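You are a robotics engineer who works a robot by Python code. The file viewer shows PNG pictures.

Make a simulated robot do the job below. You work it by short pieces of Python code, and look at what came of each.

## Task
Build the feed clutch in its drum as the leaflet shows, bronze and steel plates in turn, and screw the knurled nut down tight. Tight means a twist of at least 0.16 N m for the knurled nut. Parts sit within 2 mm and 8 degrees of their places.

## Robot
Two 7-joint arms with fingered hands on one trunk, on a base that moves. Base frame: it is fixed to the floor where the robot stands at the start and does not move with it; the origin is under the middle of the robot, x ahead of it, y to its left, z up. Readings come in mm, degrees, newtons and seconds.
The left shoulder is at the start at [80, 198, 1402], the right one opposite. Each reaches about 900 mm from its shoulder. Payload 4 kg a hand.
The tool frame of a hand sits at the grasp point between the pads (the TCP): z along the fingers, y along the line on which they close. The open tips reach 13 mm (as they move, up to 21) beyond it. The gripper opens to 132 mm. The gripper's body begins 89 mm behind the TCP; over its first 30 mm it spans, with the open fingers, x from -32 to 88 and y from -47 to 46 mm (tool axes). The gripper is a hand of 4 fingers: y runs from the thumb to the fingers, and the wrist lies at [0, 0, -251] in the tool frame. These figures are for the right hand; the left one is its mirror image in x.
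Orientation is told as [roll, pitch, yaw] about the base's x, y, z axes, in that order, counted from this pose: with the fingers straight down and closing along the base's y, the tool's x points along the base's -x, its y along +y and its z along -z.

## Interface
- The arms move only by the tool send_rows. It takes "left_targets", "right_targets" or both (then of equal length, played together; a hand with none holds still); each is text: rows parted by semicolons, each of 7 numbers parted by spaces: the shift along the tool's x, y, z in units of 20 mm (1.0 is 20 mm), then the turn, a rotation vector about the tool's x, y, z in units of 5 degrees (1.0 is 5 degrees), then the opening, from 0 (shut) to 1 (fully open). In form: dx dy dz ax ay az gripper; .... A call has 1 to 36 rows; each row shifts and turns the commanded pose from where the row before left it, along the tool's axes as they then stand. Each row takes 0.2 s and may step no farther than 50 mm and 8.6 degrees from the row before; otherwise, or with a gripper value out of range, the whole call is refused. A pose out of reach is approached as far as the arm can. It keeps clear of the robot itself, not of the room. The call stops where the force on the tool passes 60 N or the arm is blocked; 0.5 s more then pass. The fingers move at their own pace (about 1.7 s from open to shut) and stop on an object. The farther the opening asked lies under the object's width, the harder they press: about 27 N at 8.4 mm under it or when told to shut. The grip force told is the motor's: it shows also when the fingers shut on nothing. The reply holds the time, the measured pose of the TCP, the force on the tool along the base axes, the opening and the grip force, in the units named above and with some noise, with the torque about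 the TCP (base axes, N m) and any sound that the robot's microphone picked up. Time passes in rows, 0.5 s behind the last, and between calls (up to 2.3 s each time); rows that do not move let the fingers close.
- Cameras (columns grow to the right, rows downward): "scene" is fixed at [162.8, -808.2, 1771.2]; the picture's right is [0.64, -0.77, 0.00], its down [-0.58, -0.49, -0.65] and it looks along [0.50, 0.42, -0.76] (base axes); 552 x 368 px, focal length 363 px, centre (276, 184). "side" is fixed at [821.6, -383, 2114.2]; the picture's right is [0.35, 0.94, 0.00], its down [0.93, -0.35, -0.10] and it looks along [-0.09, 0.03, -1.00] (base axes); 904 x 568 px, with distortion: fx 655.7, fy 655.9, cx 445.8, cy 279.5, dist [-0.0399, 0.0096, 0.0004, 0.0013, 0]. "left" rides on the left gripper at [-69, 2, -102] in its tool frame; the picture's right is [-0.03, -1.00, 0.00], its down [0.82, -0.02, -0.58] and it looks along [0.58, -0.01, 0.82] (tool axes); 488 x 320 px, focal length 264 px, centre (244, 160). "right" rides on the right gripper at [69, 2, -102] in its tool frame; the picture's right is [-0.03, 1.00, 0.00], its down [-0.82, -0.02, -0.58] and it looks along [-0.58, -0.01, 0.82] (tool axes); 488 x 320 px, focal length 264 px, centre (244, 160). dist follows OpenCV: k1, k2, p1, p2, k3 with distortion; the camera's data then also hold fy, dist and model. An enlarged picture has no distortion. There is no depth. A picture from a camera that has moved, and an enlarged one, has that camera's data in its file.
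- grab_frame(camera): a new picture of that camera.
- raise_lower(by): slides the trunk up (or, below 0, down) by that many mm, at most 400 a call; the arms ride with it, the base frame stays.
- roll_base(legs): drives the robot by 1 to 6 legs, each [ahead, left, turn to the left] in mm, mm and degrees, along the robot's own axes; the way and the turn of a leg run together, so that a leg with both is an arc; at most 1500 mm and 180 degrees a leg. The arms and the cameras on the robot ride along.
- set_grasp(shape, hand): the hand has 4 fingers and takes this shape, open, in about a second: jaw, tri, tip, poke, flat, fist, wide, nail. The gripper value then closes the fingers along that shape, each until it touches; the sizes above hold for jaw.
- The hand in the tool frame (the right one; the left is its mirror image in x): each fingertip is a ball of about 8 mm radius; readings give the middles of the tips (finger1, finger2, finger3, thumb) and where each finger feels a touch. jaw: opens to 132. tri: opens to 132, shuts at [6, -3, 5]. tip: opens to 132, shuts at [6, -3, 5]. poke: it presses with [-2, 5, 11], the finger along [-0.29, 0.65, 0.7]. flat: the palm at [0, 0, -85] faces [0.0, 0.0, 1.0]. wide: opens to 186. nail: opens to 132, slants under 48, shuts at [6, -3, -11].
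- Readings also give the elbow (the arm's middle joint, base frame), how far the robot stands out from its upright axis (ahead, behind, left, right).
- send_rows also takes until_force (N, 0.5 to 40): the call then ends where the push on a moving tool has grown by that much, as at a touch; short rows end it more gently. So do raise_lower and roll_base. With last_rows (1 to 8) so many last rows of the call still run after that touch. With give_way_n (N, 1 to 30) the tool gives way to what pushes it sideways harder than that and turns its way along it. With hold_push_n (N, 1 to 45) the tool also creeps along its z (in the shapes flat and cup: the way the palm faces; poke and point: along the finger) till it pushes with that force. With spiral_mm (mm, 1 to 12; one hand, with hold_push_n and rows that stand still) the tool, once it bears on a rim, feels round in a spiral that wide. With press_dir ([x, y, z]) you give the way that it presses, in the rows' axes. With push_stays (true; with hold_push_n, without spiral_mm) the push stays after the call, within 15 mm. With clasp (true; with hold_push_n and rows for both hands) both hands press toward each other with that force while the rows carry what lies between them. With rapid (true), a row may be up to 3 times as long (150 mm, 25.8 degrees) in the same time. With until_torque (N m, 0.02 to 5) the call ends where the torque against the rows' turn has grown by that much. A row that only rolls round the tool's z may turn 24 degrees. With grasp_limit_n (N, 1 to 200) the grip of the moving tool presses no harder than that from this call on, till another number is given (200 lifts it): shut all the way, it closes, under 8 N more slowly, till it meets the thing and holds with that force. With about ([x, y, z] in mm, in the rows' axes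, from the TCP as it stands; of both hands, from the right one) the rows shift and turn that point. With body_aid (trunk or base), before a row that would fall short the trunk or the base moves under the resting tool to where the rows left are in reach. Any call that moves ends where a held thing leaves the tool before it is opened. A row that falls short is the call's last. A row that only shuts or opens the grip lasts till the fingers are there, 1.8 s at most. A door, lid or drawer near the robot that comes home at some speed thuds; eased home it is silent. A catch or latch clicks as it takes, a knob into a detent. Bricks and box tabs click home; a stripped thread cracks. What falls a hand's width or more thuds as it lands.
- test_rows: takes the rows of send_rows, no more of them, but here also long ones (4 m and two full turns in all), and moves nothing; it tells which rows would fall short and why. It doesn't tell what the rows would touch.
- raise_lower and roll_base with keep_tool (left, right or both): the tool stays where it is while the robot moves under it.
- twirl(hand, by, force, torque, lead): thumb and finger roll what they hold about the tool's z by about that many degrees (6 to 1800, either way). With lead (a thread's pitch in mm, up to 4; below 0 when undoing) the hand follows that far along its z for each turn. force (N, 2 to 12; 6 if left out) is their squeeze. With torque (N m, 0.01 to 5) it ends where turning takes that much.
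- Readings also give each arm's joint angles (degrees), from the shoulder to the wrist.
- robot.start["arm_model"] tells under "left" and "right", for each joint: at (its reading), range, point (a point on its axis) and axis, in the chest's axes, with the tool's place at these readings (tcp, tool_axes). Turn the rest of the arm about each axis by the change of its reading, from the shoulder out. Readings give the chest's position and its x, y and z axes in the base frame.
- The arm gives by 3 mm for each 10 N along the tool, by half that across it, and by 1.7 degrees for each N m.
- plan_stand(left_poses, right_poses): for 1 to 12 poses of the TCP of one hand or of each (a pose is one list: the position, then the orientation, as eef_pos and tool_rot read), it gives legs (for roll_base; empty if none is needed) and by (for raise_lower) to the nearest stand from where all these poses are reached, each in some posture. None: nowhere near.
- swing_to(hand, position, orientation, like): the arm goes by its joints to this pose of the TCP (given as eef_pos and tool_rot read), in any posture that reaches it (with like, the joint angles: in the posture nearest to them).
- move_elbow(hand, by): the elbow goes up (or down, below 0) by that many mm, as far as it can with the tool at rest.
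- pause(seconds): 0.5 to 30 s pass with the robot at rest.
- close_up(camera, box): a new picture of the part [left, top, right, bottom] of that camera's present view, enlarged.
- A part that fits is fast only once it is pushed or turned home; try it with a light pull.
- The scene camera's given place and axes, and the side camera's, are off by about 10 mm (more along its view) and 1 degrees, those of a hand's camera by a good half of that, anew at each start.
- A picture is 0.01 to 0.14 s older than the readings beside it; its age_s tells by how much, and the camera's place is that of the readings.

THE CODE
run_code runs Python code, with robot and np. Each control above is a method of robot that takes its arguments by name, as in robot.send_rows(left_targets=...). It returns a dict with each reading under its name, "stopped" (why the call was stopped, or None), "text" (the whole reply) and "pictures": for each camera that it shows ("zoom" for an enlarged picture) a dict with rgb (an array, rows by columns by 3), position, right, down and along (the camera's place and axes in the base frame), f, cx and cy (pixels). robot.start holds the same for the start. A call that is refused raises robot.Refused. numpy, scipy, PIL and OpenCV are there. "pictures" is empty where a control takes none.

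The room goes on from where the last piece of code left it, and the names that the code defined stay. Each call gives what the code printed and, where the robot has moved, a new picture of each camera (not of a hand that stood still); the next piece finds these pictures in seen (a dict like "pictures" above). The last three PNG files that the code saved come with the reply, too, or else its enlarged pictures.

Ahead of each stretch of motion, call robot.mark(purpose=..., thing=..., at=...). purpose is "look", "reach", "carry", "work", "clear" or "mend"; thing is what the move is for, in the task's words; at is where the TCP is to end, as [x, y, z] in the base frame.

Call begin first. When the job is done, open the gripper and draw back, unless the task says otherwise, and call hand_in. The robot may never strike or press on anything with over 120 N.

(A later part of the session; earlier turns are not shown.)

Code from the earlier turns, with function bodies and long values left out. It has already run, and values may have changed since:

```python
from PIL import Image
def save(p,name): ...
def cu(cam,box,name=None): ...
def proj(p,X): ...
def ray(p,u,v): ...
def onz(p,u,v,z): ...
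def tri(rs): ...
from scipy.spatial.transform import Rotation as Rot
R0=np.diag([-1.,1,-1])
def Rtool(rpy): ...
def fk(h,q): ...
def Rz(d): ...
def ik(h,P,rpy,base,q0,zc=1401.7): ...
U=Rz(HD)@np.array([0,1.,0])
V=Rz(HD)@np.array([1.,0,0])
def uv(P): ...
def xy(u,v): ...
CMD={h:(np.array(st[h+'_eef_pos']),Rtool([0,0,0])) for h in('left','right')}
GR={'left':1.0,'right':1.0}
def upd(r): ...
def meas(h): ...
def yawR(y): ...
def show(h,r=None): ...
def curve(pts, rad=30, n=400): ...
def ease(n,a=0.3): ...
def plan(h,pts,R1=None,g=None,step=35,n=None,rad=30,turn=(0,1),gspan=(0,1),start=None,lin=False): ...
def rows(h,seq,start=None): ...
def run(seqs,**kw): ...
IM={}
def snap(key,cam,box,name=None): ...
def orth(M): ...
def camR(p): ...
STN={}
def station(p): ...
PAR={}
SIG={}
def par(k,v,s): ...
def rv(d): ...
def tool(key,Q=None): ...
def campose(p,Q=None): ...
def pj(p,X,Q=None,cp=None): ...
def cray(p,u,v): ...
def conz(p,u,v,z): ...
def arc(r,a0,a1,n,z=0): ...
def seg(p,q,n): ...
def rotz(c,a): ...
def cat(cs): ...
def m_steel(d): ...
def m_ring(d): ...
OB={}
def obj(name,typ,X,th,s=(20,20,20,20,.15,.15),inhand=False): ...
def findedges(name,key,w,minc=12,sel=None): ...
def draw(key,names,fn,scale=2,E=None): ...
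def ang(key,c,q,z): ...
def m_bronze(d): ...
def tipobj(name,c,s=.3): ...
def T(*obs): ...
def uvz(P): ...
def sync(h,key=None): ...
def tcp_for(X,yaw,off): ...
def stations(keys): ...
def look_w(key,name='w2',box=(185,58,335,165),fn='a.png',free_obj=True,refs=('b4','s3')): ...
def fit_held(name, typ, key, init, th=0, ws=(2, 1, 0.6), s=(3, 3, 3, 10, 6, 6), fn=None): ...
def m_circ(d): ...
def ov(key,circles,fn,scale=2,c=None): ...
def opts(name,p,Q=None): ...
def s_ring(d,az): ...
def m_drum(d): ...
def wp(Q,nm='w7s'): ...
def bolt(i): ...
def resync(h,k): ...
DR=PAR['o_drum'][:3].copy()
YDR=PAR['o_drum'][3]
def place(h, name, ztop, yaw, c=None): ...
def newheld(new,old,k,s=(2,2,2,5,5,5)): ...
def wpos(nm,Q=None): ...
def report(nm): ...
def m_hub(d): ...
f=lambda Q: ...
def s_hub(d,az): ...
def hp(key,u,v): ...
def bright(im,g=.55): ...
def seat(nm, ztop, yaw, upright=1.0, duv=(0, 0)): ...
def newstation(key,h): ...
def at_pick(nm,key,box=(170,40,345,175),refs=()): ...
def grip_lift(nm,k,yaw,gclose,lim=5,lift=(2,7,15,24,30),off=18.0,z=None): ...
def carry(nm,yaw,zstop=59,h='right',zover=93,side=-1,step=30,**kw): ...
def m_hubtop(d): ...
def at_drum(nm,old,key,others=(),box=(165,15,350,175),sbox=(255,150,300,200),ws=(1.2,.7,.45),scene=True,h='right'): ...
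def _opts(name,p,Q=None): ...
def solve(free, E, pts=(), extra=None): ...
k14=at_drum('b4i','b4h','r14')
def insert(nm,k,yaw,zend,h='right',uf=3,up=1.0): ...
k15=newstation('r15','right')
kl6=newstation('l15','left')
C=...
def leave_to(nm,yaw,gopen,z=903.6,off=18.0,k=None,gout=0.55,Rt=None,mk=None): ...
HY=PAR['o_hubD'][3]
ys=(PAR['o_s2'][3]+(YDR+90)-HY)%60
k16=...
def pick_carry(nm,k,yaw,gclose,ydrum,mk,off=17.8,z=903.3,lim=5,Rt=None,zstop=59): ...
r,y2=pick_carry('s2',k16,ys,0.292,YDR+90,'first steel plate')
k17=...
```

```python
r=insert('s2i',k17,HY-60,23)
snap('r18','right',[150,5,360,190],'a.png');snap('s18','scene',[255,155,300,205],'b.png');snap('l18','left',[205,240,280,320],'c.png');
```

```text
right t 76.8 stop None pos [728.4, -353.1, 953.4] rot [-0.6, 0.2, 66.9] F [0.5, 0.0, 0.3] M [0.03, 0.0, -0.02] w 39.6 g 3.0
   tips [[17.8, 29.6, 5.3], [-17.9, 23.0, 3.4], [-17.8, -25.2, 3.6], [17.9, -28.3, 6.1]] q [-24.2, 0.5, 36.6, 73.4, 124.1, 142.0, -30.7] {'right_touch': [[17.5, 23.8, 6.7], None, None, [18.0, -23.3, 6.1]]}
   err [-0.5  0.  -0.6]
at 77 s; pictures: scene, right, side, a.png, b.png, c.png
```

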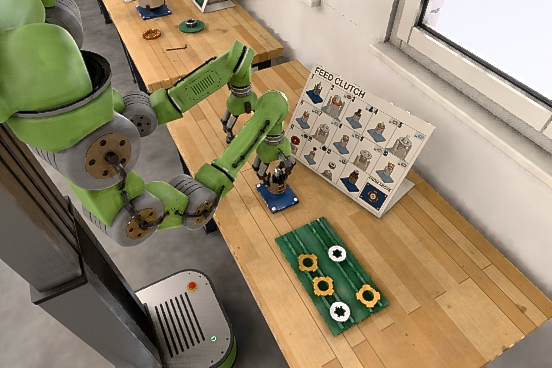

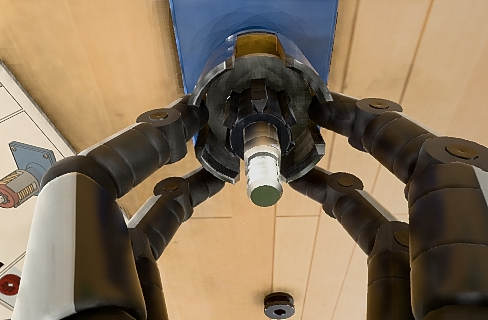

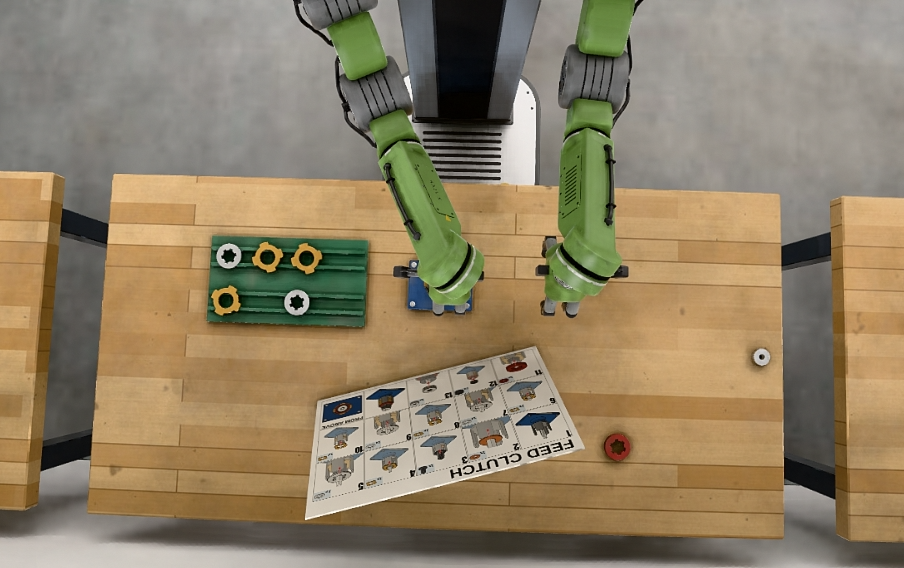

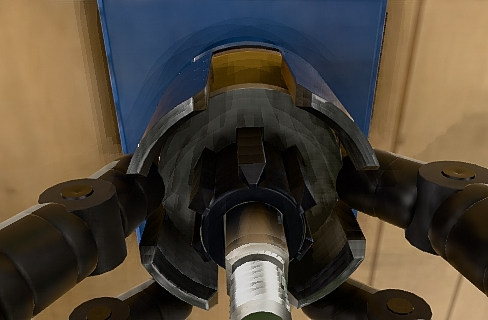

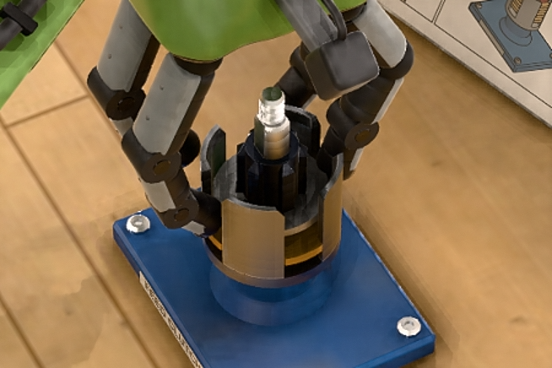

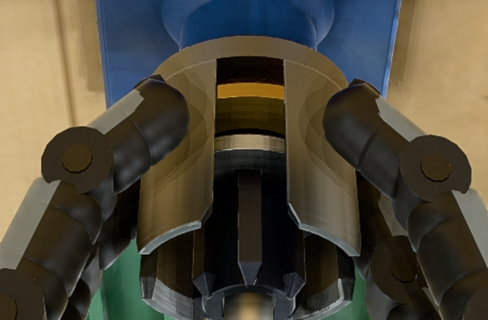

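```python
def fixstn(key):
    k=newstation(key,'right')
    for w in(1.2,.7,.45):
        E=[findedges('drum',key,w,6),findedges('hubD',key,w*.6,3)];C=solve([k],E)
    print('tool-cmd',tool(k)[0]-CMD['right'][0],C[k][:3]);return k
k18=fixstn('r18')
yb=PAR['o_b2'][3]+90
r=leave_to('b2',yb,0.55,k=k18,mk='second bronze plate')
if r:
    k19=at_pick('b2','r19',box=(170,25,345,175));snap('l19','left',[205,240,280,320],'c.png')
```

```text
tool-cmd [-0.35  0.53 -0.17] [0.07 0.1  0.2 ]
15 every row is in reach
right t 81.2 stop None pos [586.6, -567.7, 903.7] rot [-0.3, -0.3, 84.5] F [-0.5, -0.5, -0.5] M [-0.02, 0.01, -0.01] w 72.0 g 0.0
   tips [[17.9, 43.8, 4.8], [-18.1, 43.8, 4.5], [-18.2, -44.2, 4.3], [18.4, -43.9, 5.3]] q [12.8, -18.3, 43.2, 79.1, 133.0, 130.7, -77.0] {}
   err [-0.1 -0.3  0.1]
b2 in tool [16.83  1.45  5.46] yaw rel -90.34 tool-cmd [ 1.2  -1.32 -0.66] [0.07 0.12 0.24]
at 81 s; pictures: scene, right, side, a.png, c.png
```

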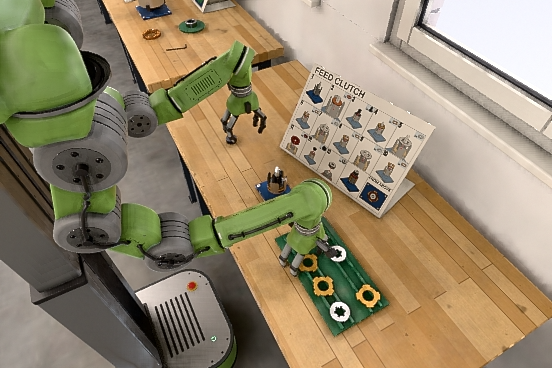

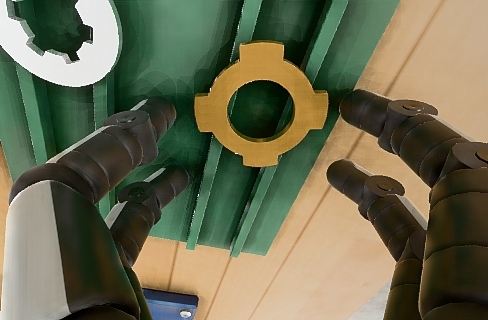

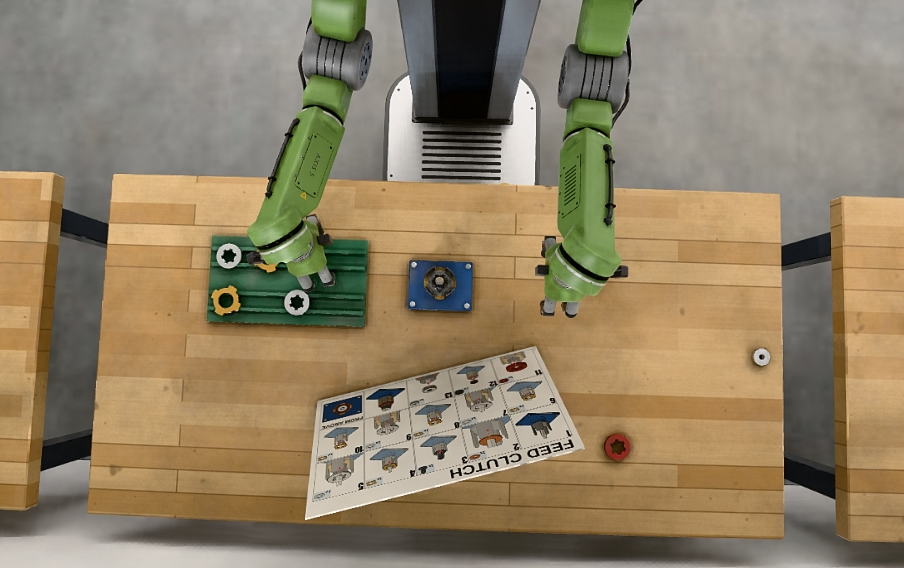

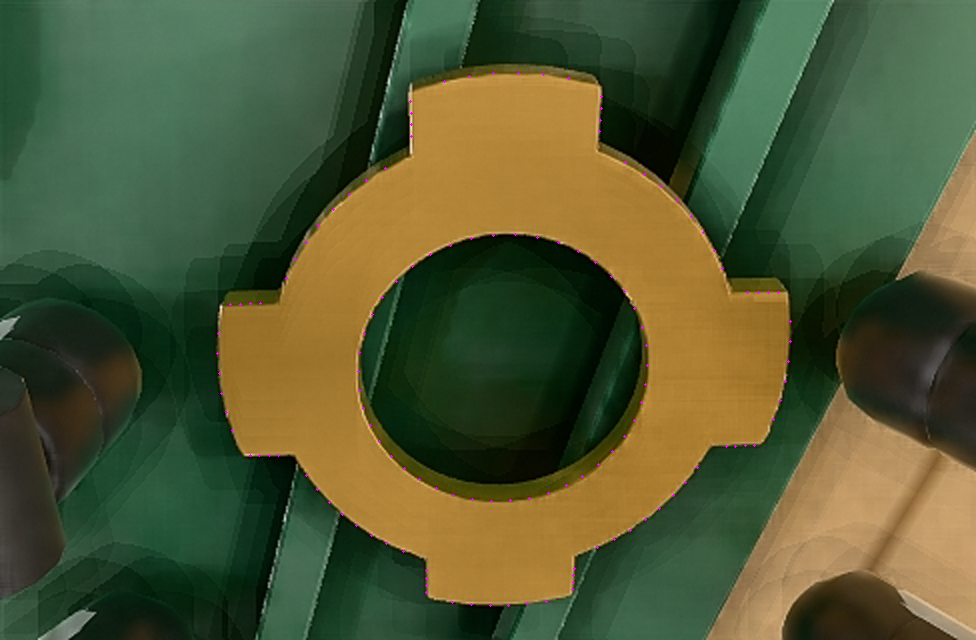

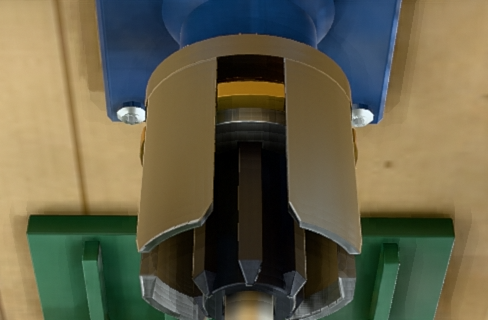

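```python
r,y2=pick_carry('b2',k19,yb,0.372,YDR+90,'second bronze plate',off=17.9)
if r: k20=at_drum('b2i','b2h','r20',others=('hubD',));print(y2-YDR)
```

```text
right t 83.1 stop None pos [587.0, -567.9, 903.8] rot [-0.1, -0.1, 83.8] F [3.9, -1.2, 0.7] M [-0.04, -0.04, -0.15] w 52.2 g 5.0
   tips [[18.5, 33.2, 4.9], [-17.9, 25.8, 4.7], [-17.9, -34.8, 4.7], [18.2, -35.6, 5.0]] q [12.3, -18.7, 43.4, 79.5, 132.4, 131.0, -76.2] {'right_touch': [[19.2, 27.5, 5.8], None, [-20.4, -29.5, 8.3], [18.6, -29.4, 5.1]]}
   err [ 0.3 -0.4  0.5]
19 every row is in reach
right t 87.4 stop None pos [729.1, -349.9, 989.3] rot [0.1, -0.2, 66.8] F [-0.4, -0.6, -0.4] M [0.0, -0.03, -0.01] w 48.2 g 2.6
   tips [[18.5, 33.2, 4.9], [-18.2, 23.8, 3.9], [-17.9, -23.4, 4.6], [18.2, -35.6, 5.0]] q [-24.0, 0.2, 41.6, 72.6, 116.9, 151.9, -38.5] {'right_touch': [[18.9, 27.6, 4.3], None, None, [19.0, -29.1, 6.0]]}
   err [0.5 2.2 0.6]
b2i in tool [20.09 -0.16  6.09] vs drum u,v,z [-1.29  0.02 58.98] yaw vs drum 0.07 tilt u,v [-5.   0.4]
tool-cmd [0.36 0.8  0.24] +- [0.06 0.08 0.21] [0.11 0.06 0.24 0.22 0.48 0.43]
3.552713678800501e-15
at 87 s; pictures: scene, right, side, a.png
```

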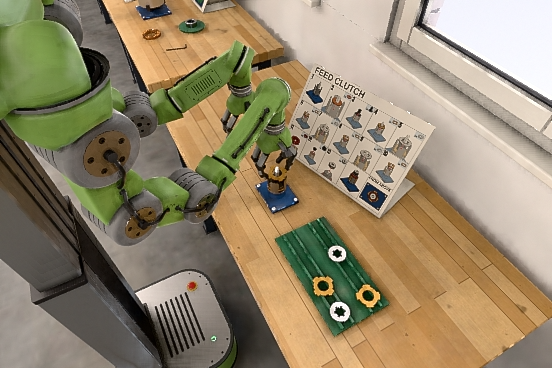

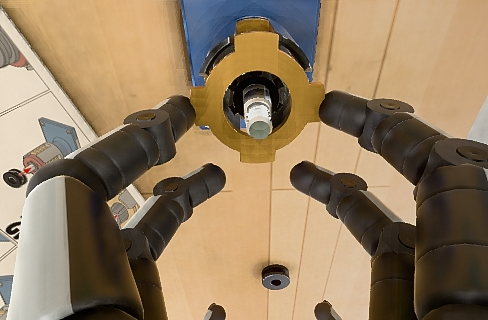

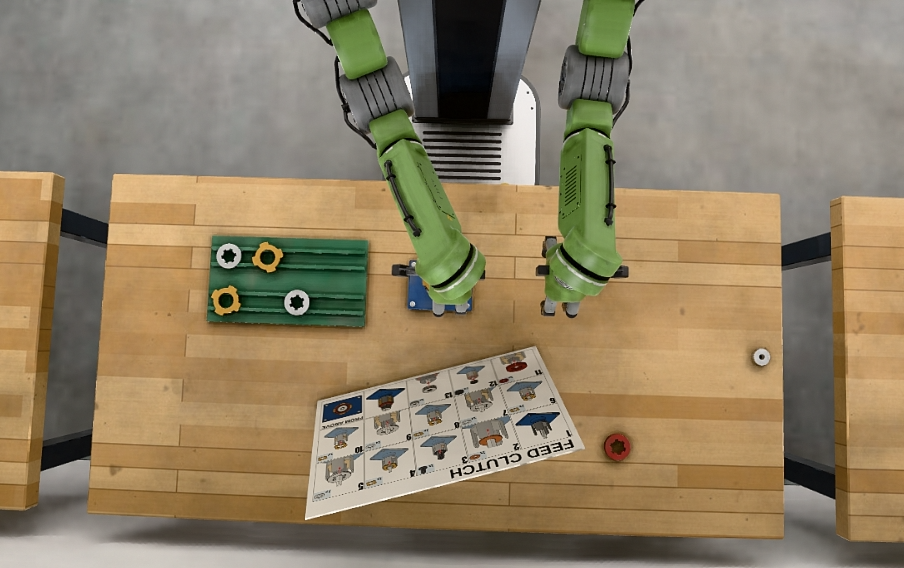

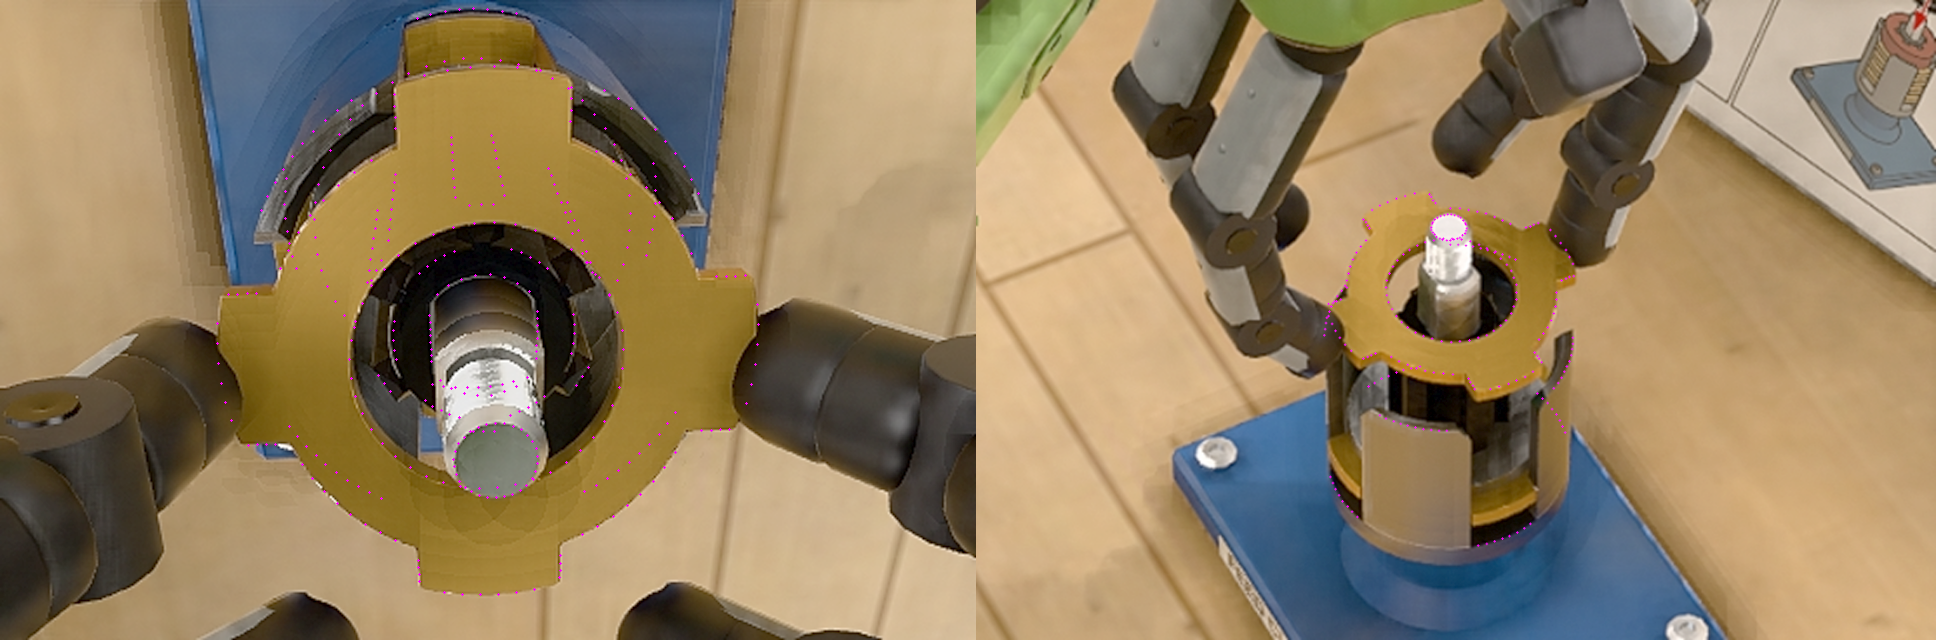

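```python
PAR['o_b2i'][0]-=0.4
r=insert('b2i',k20,YDR,22)
snap('r21','right',[150,5,360,190],'a.png');snap('s21','scene',[255,155,300,205],'b.png');snap('l21','left',[205,240,280,320],'c.png');
```

```text
right t 89.2 stop stopped in row 6 (right hand): the force on the tool changed by as much as was asked; the commanded pose now lies on the row's line, as far along as the tool got pos [730.5, -349.5, 971.7] rot [-0.4, 5.0, 66.8] F [0.7, -2.0, 0.5] M [0.05, 0.02, 0.02] w 44.8 g 2.9
   tips [[18.2, 28.8, 5.0], [-18.7, 25.7, 5.6], [-17.9, -25.7, 3.8], [18.2, -31.2, 4.4]] q [-27.0, 2.3, 38.7, 70.3, 114.1, 148.8, -35.0] {'right_touch': [[14.8, 29.5, -2.4], None, None, [18.2, -26.2, 3.3]]}
   err [ 0.7 -0.2 21.6]
at 89 s; pictures: scene, right, side, a.png, b.png, c.png
```

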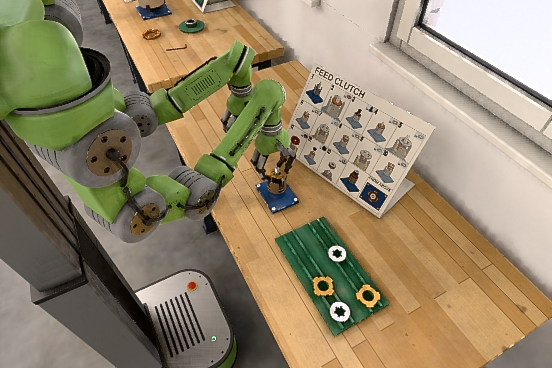

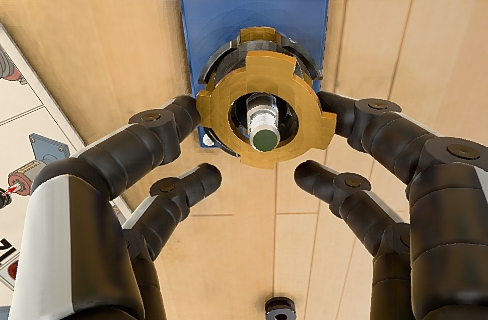

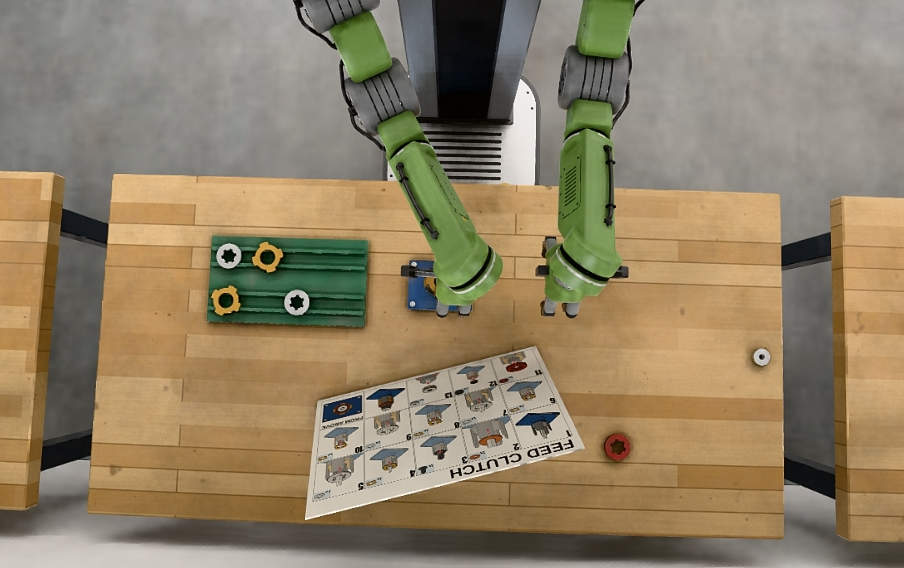

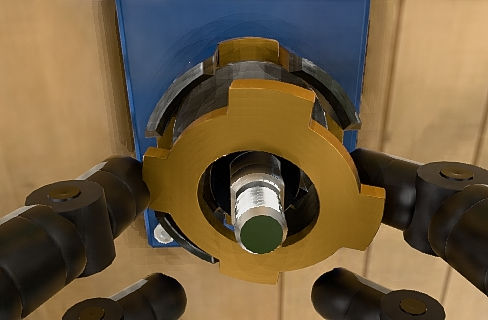

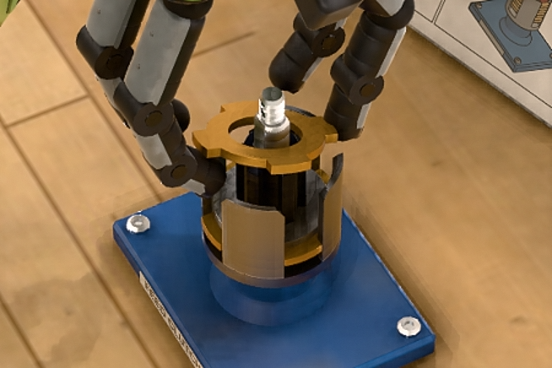

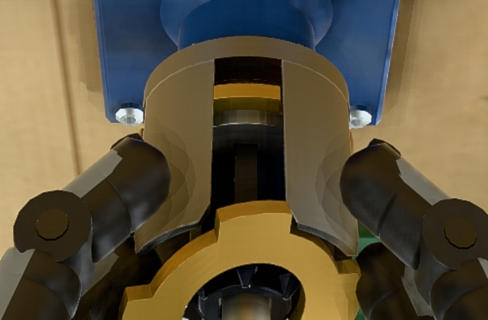

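```python
CMD['right']=meas('right')
k21=newstation('r21','right');SIG[k21]=np.array([1.5,1.5,1.5,.1,.1,.1])
for w in(2,1.2,.7,.45):
    E=[findedges('drum','r21',w,6)];C=solve([k21],E)
print(tool(k21)[0],C)
c,e=T(('r21',258,196),('s21',265,134));print(c,e,uvz(c-DR))
obj('b2x','bronze',c,YDR-15,(3,3,3,20,20,20))
pts_=[]
def lp(x,y): 
    def f(Q):
        d=Q['o_b2x'];return d[:3]+rv([d[4],d[5],0])@Rz(d[3])@np.array([x,y,0])
    return f
# lug corners in the hand picture: -U lug (top), -V lug (right), +U lug (bottom)
for (x,y),u in [((8.4,-27.6),(231,86)),((-8.4,-27.6),(313,100)),((-27.6,-8.4),(385,198)),((-27.6,8.4),(364,252)),((-8.4,27.6),(277,285)),((8.4,27.6),(219,274))]:
    pts_.append((lp(x,y),['o_b2x'],'r21',u,2))
pts_.append((lp(0,0),['o_b2x'],'s21',(265,134),2))
solve(['o_b2x'],[],pts_)
for w in(1.2,.7,.45):
    E=[findedges('b2x',b,w) for b in('r21','s21','l21')];C=solve(['o_b2x'],E)
d=PAR['o_b2x'];n=rv([d[4],d[5],0])[:,2];print(uvz(d[:3]-DR),d[3]-YDR,'tilt u,v',np.degrees([n@U,n@V]))
Image.fromarray(bright(np.hstack([draw('r21',['b2x','drum'],None),draw('l21',['b2x','drum'],None)]),.7)).save('a.png');draw('s21',['b2x'],'b.png',3);
```

```text
[ 730.83 -350.3   972.24] {('right', np.float64(705.3), np.float64(-404.4), np.float64(1077.8)): array([0.09, 0.11, 0.3 , 0.09, 0.09, 0.1 ])}
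[ 721.8 -365.7  976.7] [0.6 0.6] [ 2.7 -1.  52.9]
[ 4.6 -0.5 52.1] -6.6366333035777 tilt u,v [16.97 13.56]
at 89 s; pictures: a.png, b.png
```

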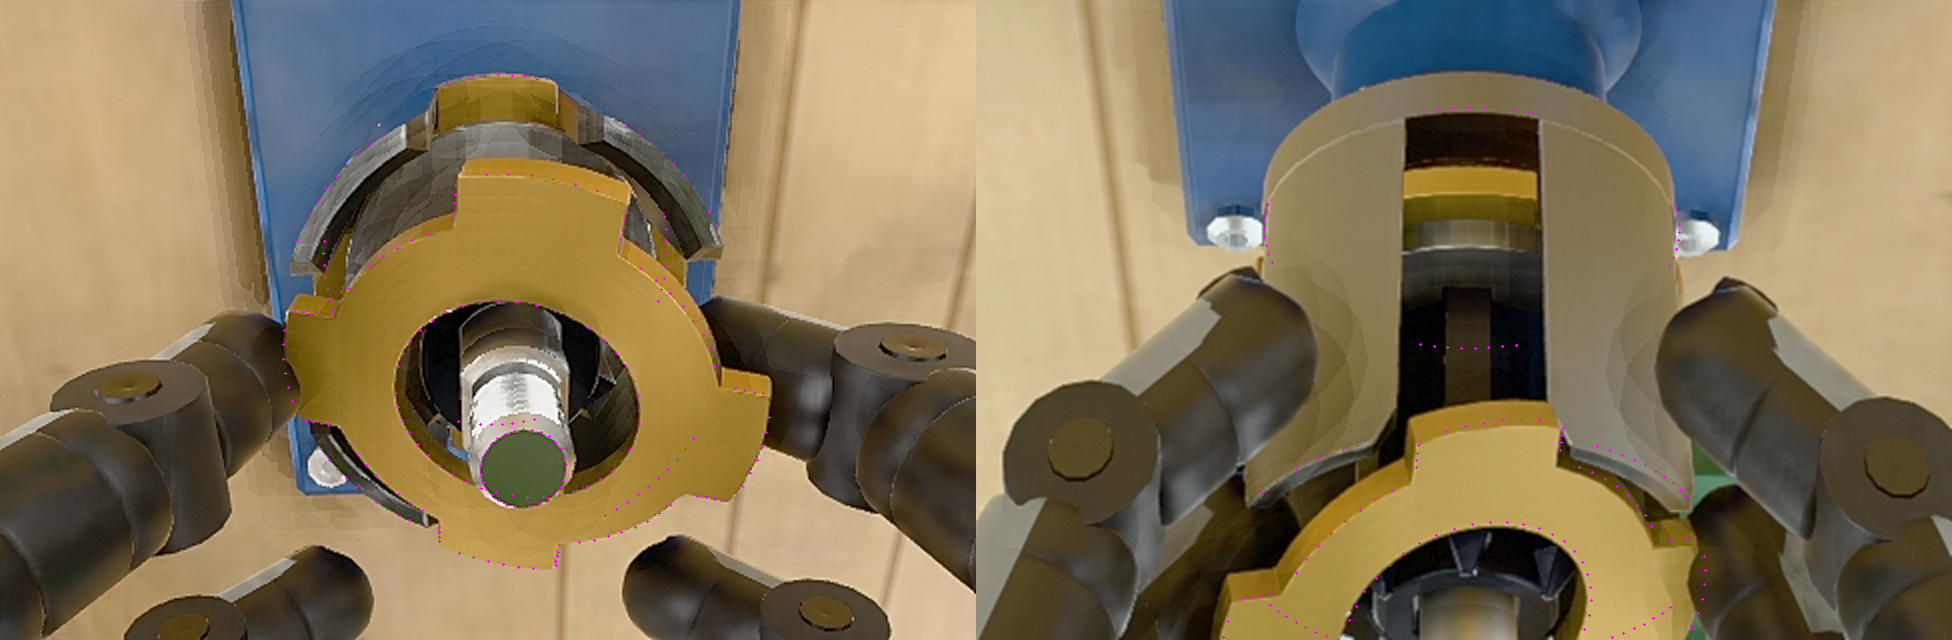

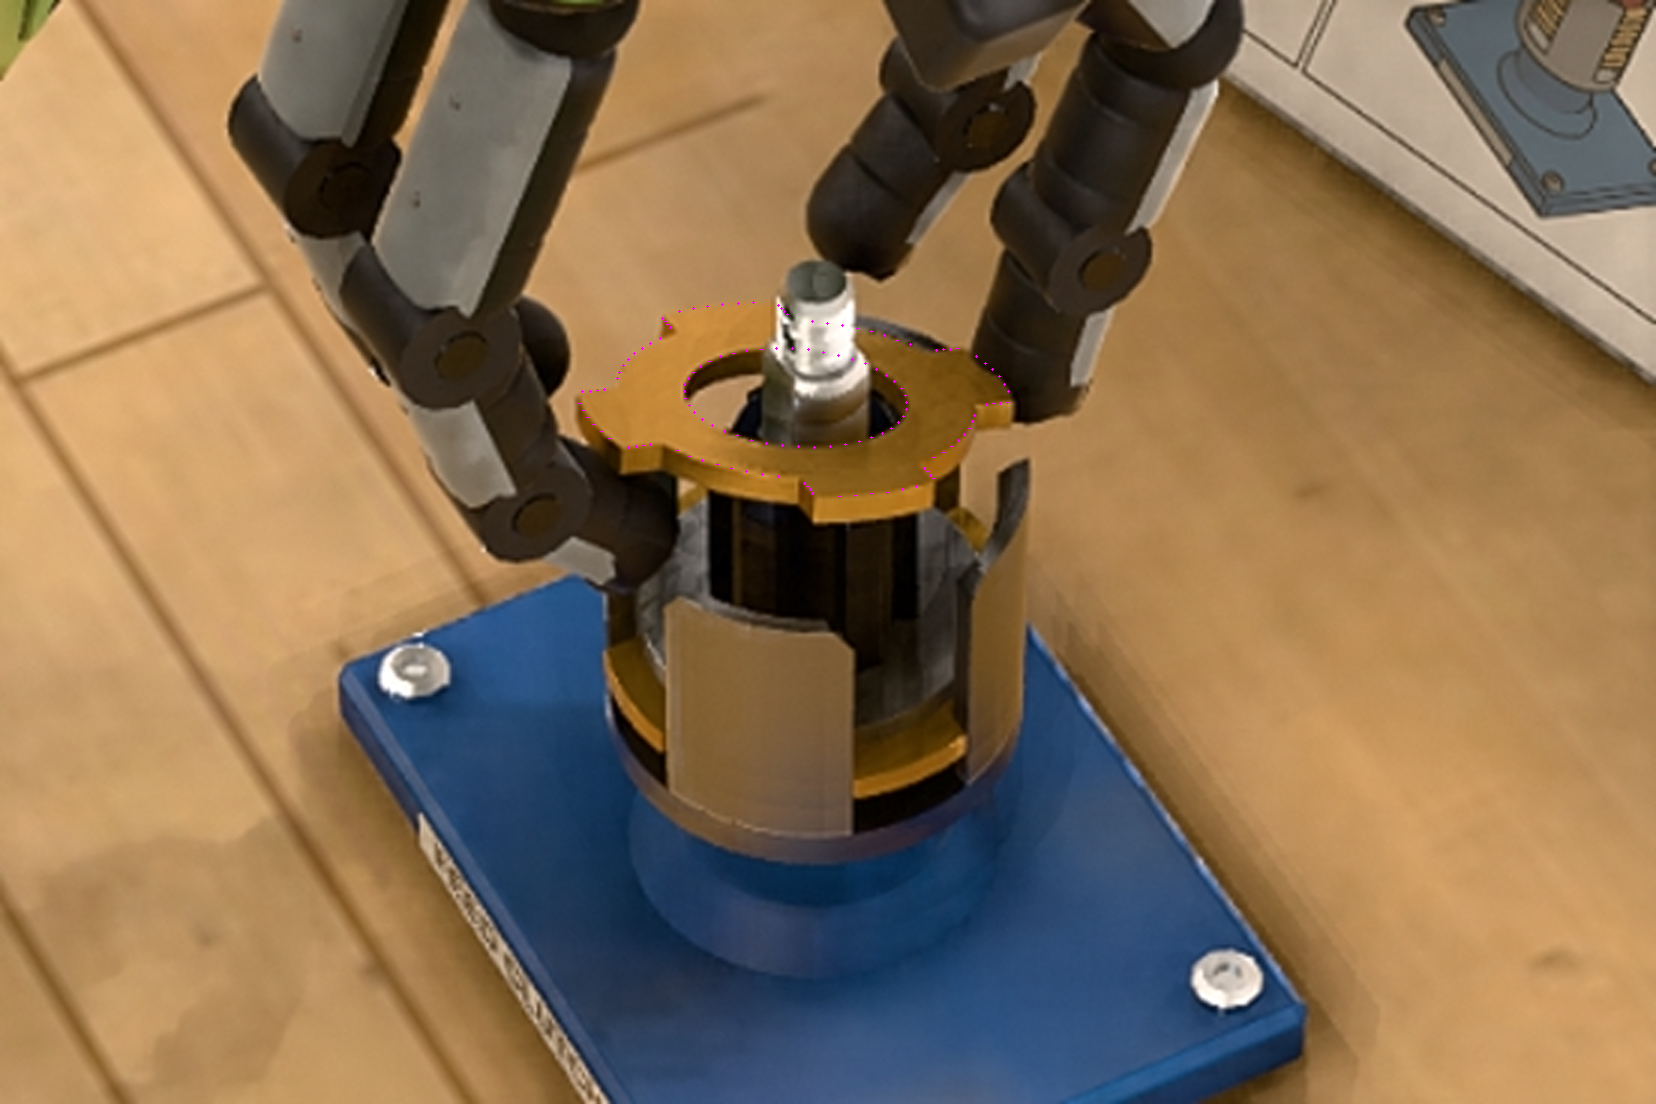

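```python
P0,R=resync('right',k21)
robot.mark(purpose='mend',thing='second bronze plate (slipped in the pinch)',at=P0.round(1).tolist())
r=run({'right':[(P0,R,0.42),(P0,R,0.48),(P0,R,0.56),(P0,R,0.56)]})
snap('r22','right',[150,5,360,190],'a.png');snap('s22','scene',[255,155,300,205],'b.png');snap('l22','left',[205,240,280,320],'c.png');
```

```text
right t 91.5 stop None pos [730.1, -349.0, 972.0] rot [-0.4, 5.0, 66.7] F [0.5, 0.5, 0.4] M [-0.04, -0.01, -0.02] w 73.7 g 0.0
   tips [[17.1, 43.4, 4.7], [-18.3, 45.0, 5.2], [-18.0, -45.3, 4.4], [18.6, -45.3, 5.3]] q [-27.0, 2.3, 38.8, 70.3, 114.0, 148.9, -35.0] {}
   err [-0.7  1.3 -0.2]
at 92 s; pictures: scene, right, side, a.png, b.png, c.png
```

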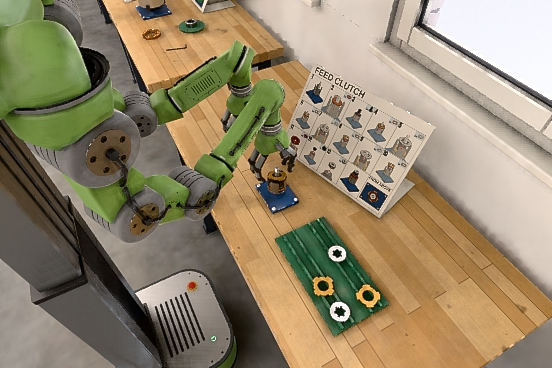

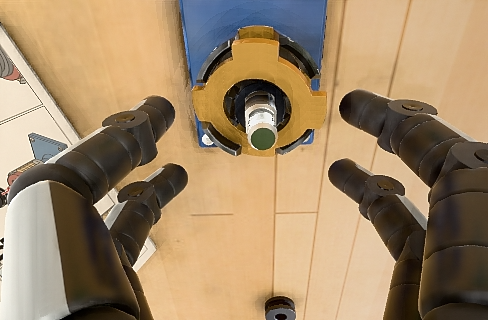

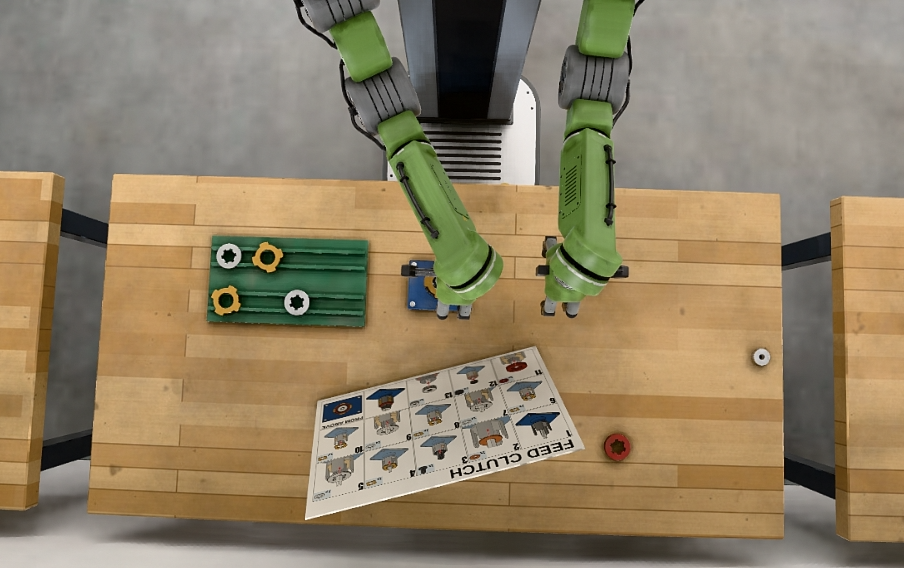

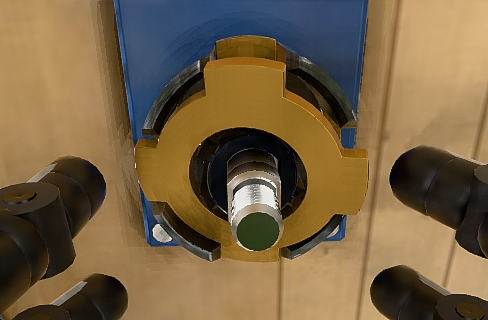

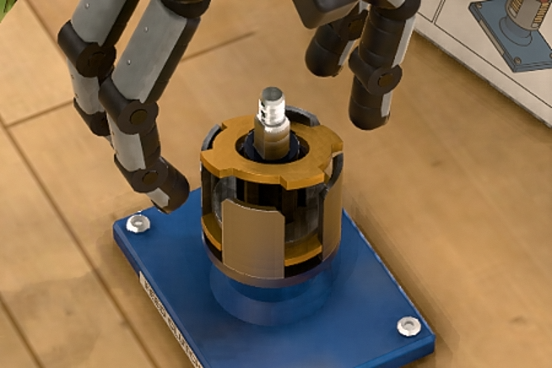

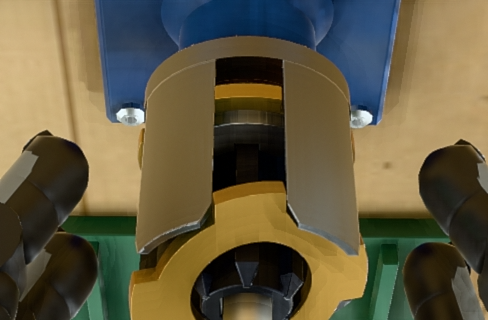

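```python
k22=fixstn('r22')
def fit_loose(nm,typ,keys,c0,yaw0,tilt0,corners=()):
    obj(nm,typ,c0,yaw0,(3,3,3,20,20,20));PAR['o_'+nm][4:]=tilt0
    def lp(x,y):
        def f(Q):
            d=Q['o_'+nm];return d[:3]+rv([d[4],d[5],0])@Rz(d[3])@np.array([x,y,0])
        return f
    if corners: solve(['o_'+nm],[],[(lp(*a),['o_'+nm],k,u,2) for a,k,u in corners])
    for w in(1.2,.7,.45):
        E=[findedges(nm,b,w) for b in keys];C=solve(['o_'+nm],E)
    d=PAR['o_'+nm];n=rv([d[4],d[5],0])[:,2];print(nm,uvz(d[:3]-DR),'yaw',round(d[3]-YDR,1),'tilt u,v',np.degrees([n@U,n@V]))
fit_loose('b2x','bronze',('r22','s22','l22'),DR+[0,0,46],YDR,[0,0],[((8.4,-27.6),'r22',(205,69)),((-8.4,-27.6),'r22',(285,70)),((-27.6,-8.4),'r22',(368,158)),((-27.6,8.4),'r22',(357,213)),((27.6,-8.4),'r22',(135,148)),((0,0),'s22',(272,146)),((8.4,27.6),'l22',(285,193)),((-8.4,27.6),'l22',(213,205))])
Image.fromarray(bright(np.hstack([draw('r22',['b2x','drum'],None),draw('l22',['b2x','drum'],None)]),.7)).save('a.png');draw('s22',['b2x'],'b.png',3);
```

```text
tool-cmd [-0.38  0.62  0.35] [0.06 0.1  0.25]
Traceback (most recent call last):
  File "code15", line 99, in <lambda>
    p=IM[key];B.append((set(dep)|({'he_'+p['cam'],station(p)} if p['cam'] in NOM else {'c_'+p['cam']}),lambda Q,f=f,p=p,uvp=uvp,sg=sg:(pj(p,f(Q),Q)-uvp).ravel()/sg,False))
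                                                                                                                                       ~~^^^^^^^^^^
  File "code15", line 34, in pj
    o,R=cp or campose(p,Q);Y=(np.asarray(X,float)-o)@R
              ~~~~~~~^^^^^
  File "code15", line 29, in campose
    P,R=tool(station(p),Q);d=Q['he_'+c]
        ~~~~^^^^^^^^^^^^^^
  File "code15", line 25, in tool
    P,R=STN[key];d=Q[key];return P+d[:3],rv(d[3:])@R
                   ~^^^^^
KeyError: ('left', np.float64(815.7), np.float64(-115.0), np.float64(1093.3))
at 92 s; pictures: none, as the robot has not moved
```

```python
def fixleft(key):
    campose(IM[key]);k=station(IM[key]);P,R=tool(kl6);STN[k]=(P,R);par(k,[0]*6,[.5,.5,.5,.06,.06,.06])
    for w in(.9,.5):
        E=[findedges('drum',key,w,6)];solve([k],E)
    return k
fixleft('l22')
fit_loose('b2x','bronze',('r22','s22','l22'),DR+[0,0,46],YDR,[0,0],[((8.4,-27.6),'r22',(205,69)),((-8.4,-27.6),'r22',(285,70)),((-27.6,-8.4),'r22',(368,158)),((-27.6,8.4),'r22',(357,213)),((27.6,-8.4),'r22',(135,148)),((0,0),'s22',(272,146)),((8.4,27.6),'l22',(285,193)),((-8.4,27.6),'l22',(213,205))])
Image.fromarray(bright(np.hstack([draw('r22',['b2x','drum'],None),draw('l22',['b2x','drum'],None)]),.7)).save('a.png');draw('s22',['b2x'],'b.png',3);
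```

```text
b2x [ 1.6  1.  45.5] yaw -0.2 tilt u,v [16.61 11.02]
at 92 s; pictures: a.png, b.png
```

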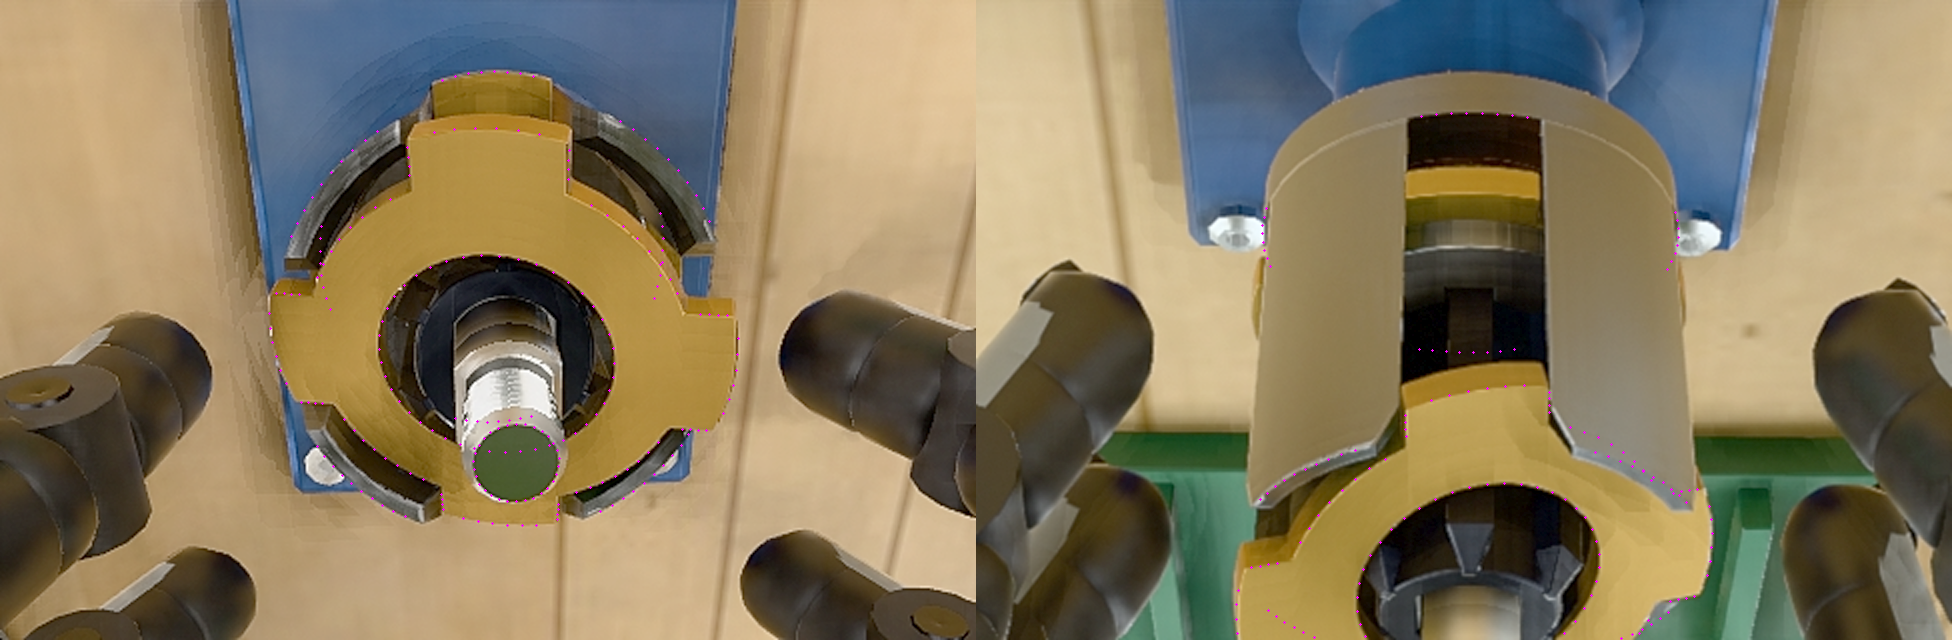

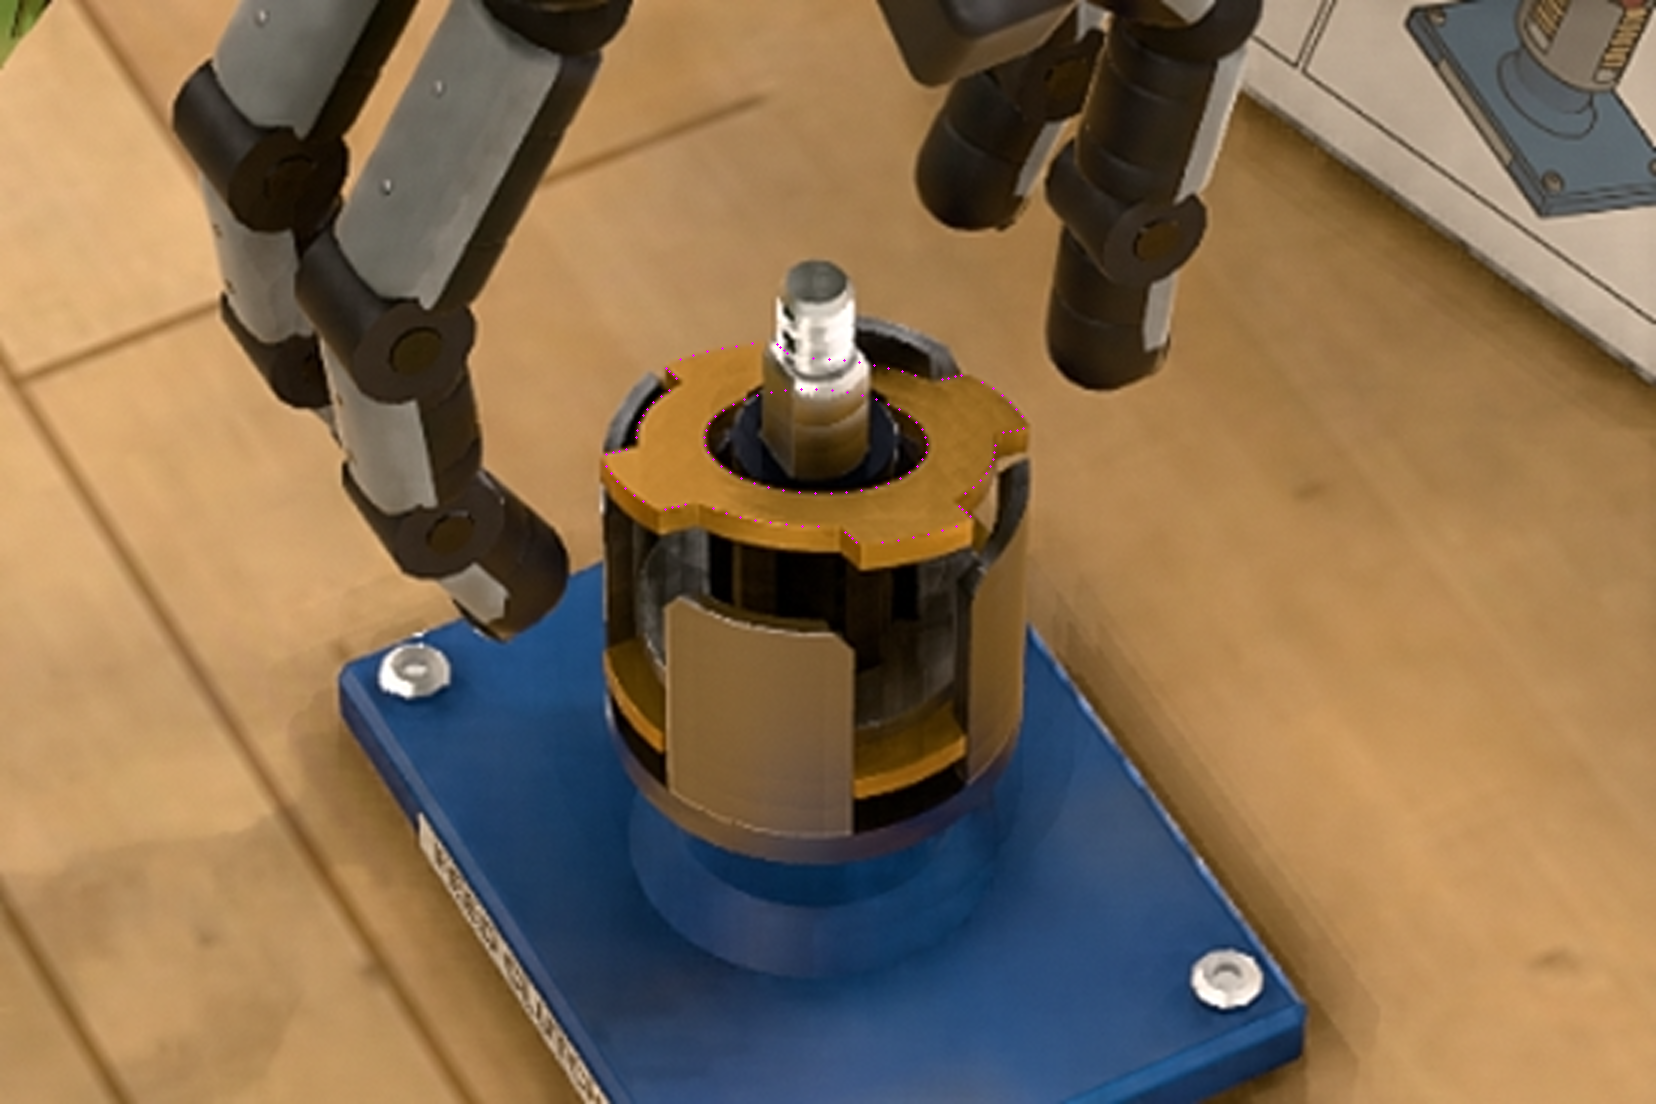

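```python
P0,R0_=resync('right',k22)
R=yawR(YDR+90)
Pc=DR+(44.7-16.5)*V+0*U
Pt=Pc+[0,0,78]
robot.mark(purpose='mend',thing='second bronze plate (cocked in the drum)',at=(Pc+[0,0,60]).round(1).tolist())
sq=plan('right',[P0+[0,0,27],Pt],R,rad=14,n=7)
r=run({'right':sq})
snap('r23','right',[190,0,400,190],'a.png');snap('s23','scene',[255,155,300,205],'b.png');
```

```text
right t 93.3 stop None pos [747.0, -377.8, 999.5] rot [0.2, -0.1, 67.1] F [-0.1, -0.4, -0.1] M [-0.02, -0.01, -0.01] w 73.7 g 0.1
   tips [[17.1, 43.4, 4.7], [-18.3, 45.0, 5.2], [-18.0, -45.3, 4.4], [18.6, -45.3, 5.3]] q [-20.6, 3.2, 44.2, 66.0, 118.3, 149.8, -40.7] {}
   err [-0.8  1.5 -2.3]
at 93 s; pictures: scene, right, side, a.png, b.png
```

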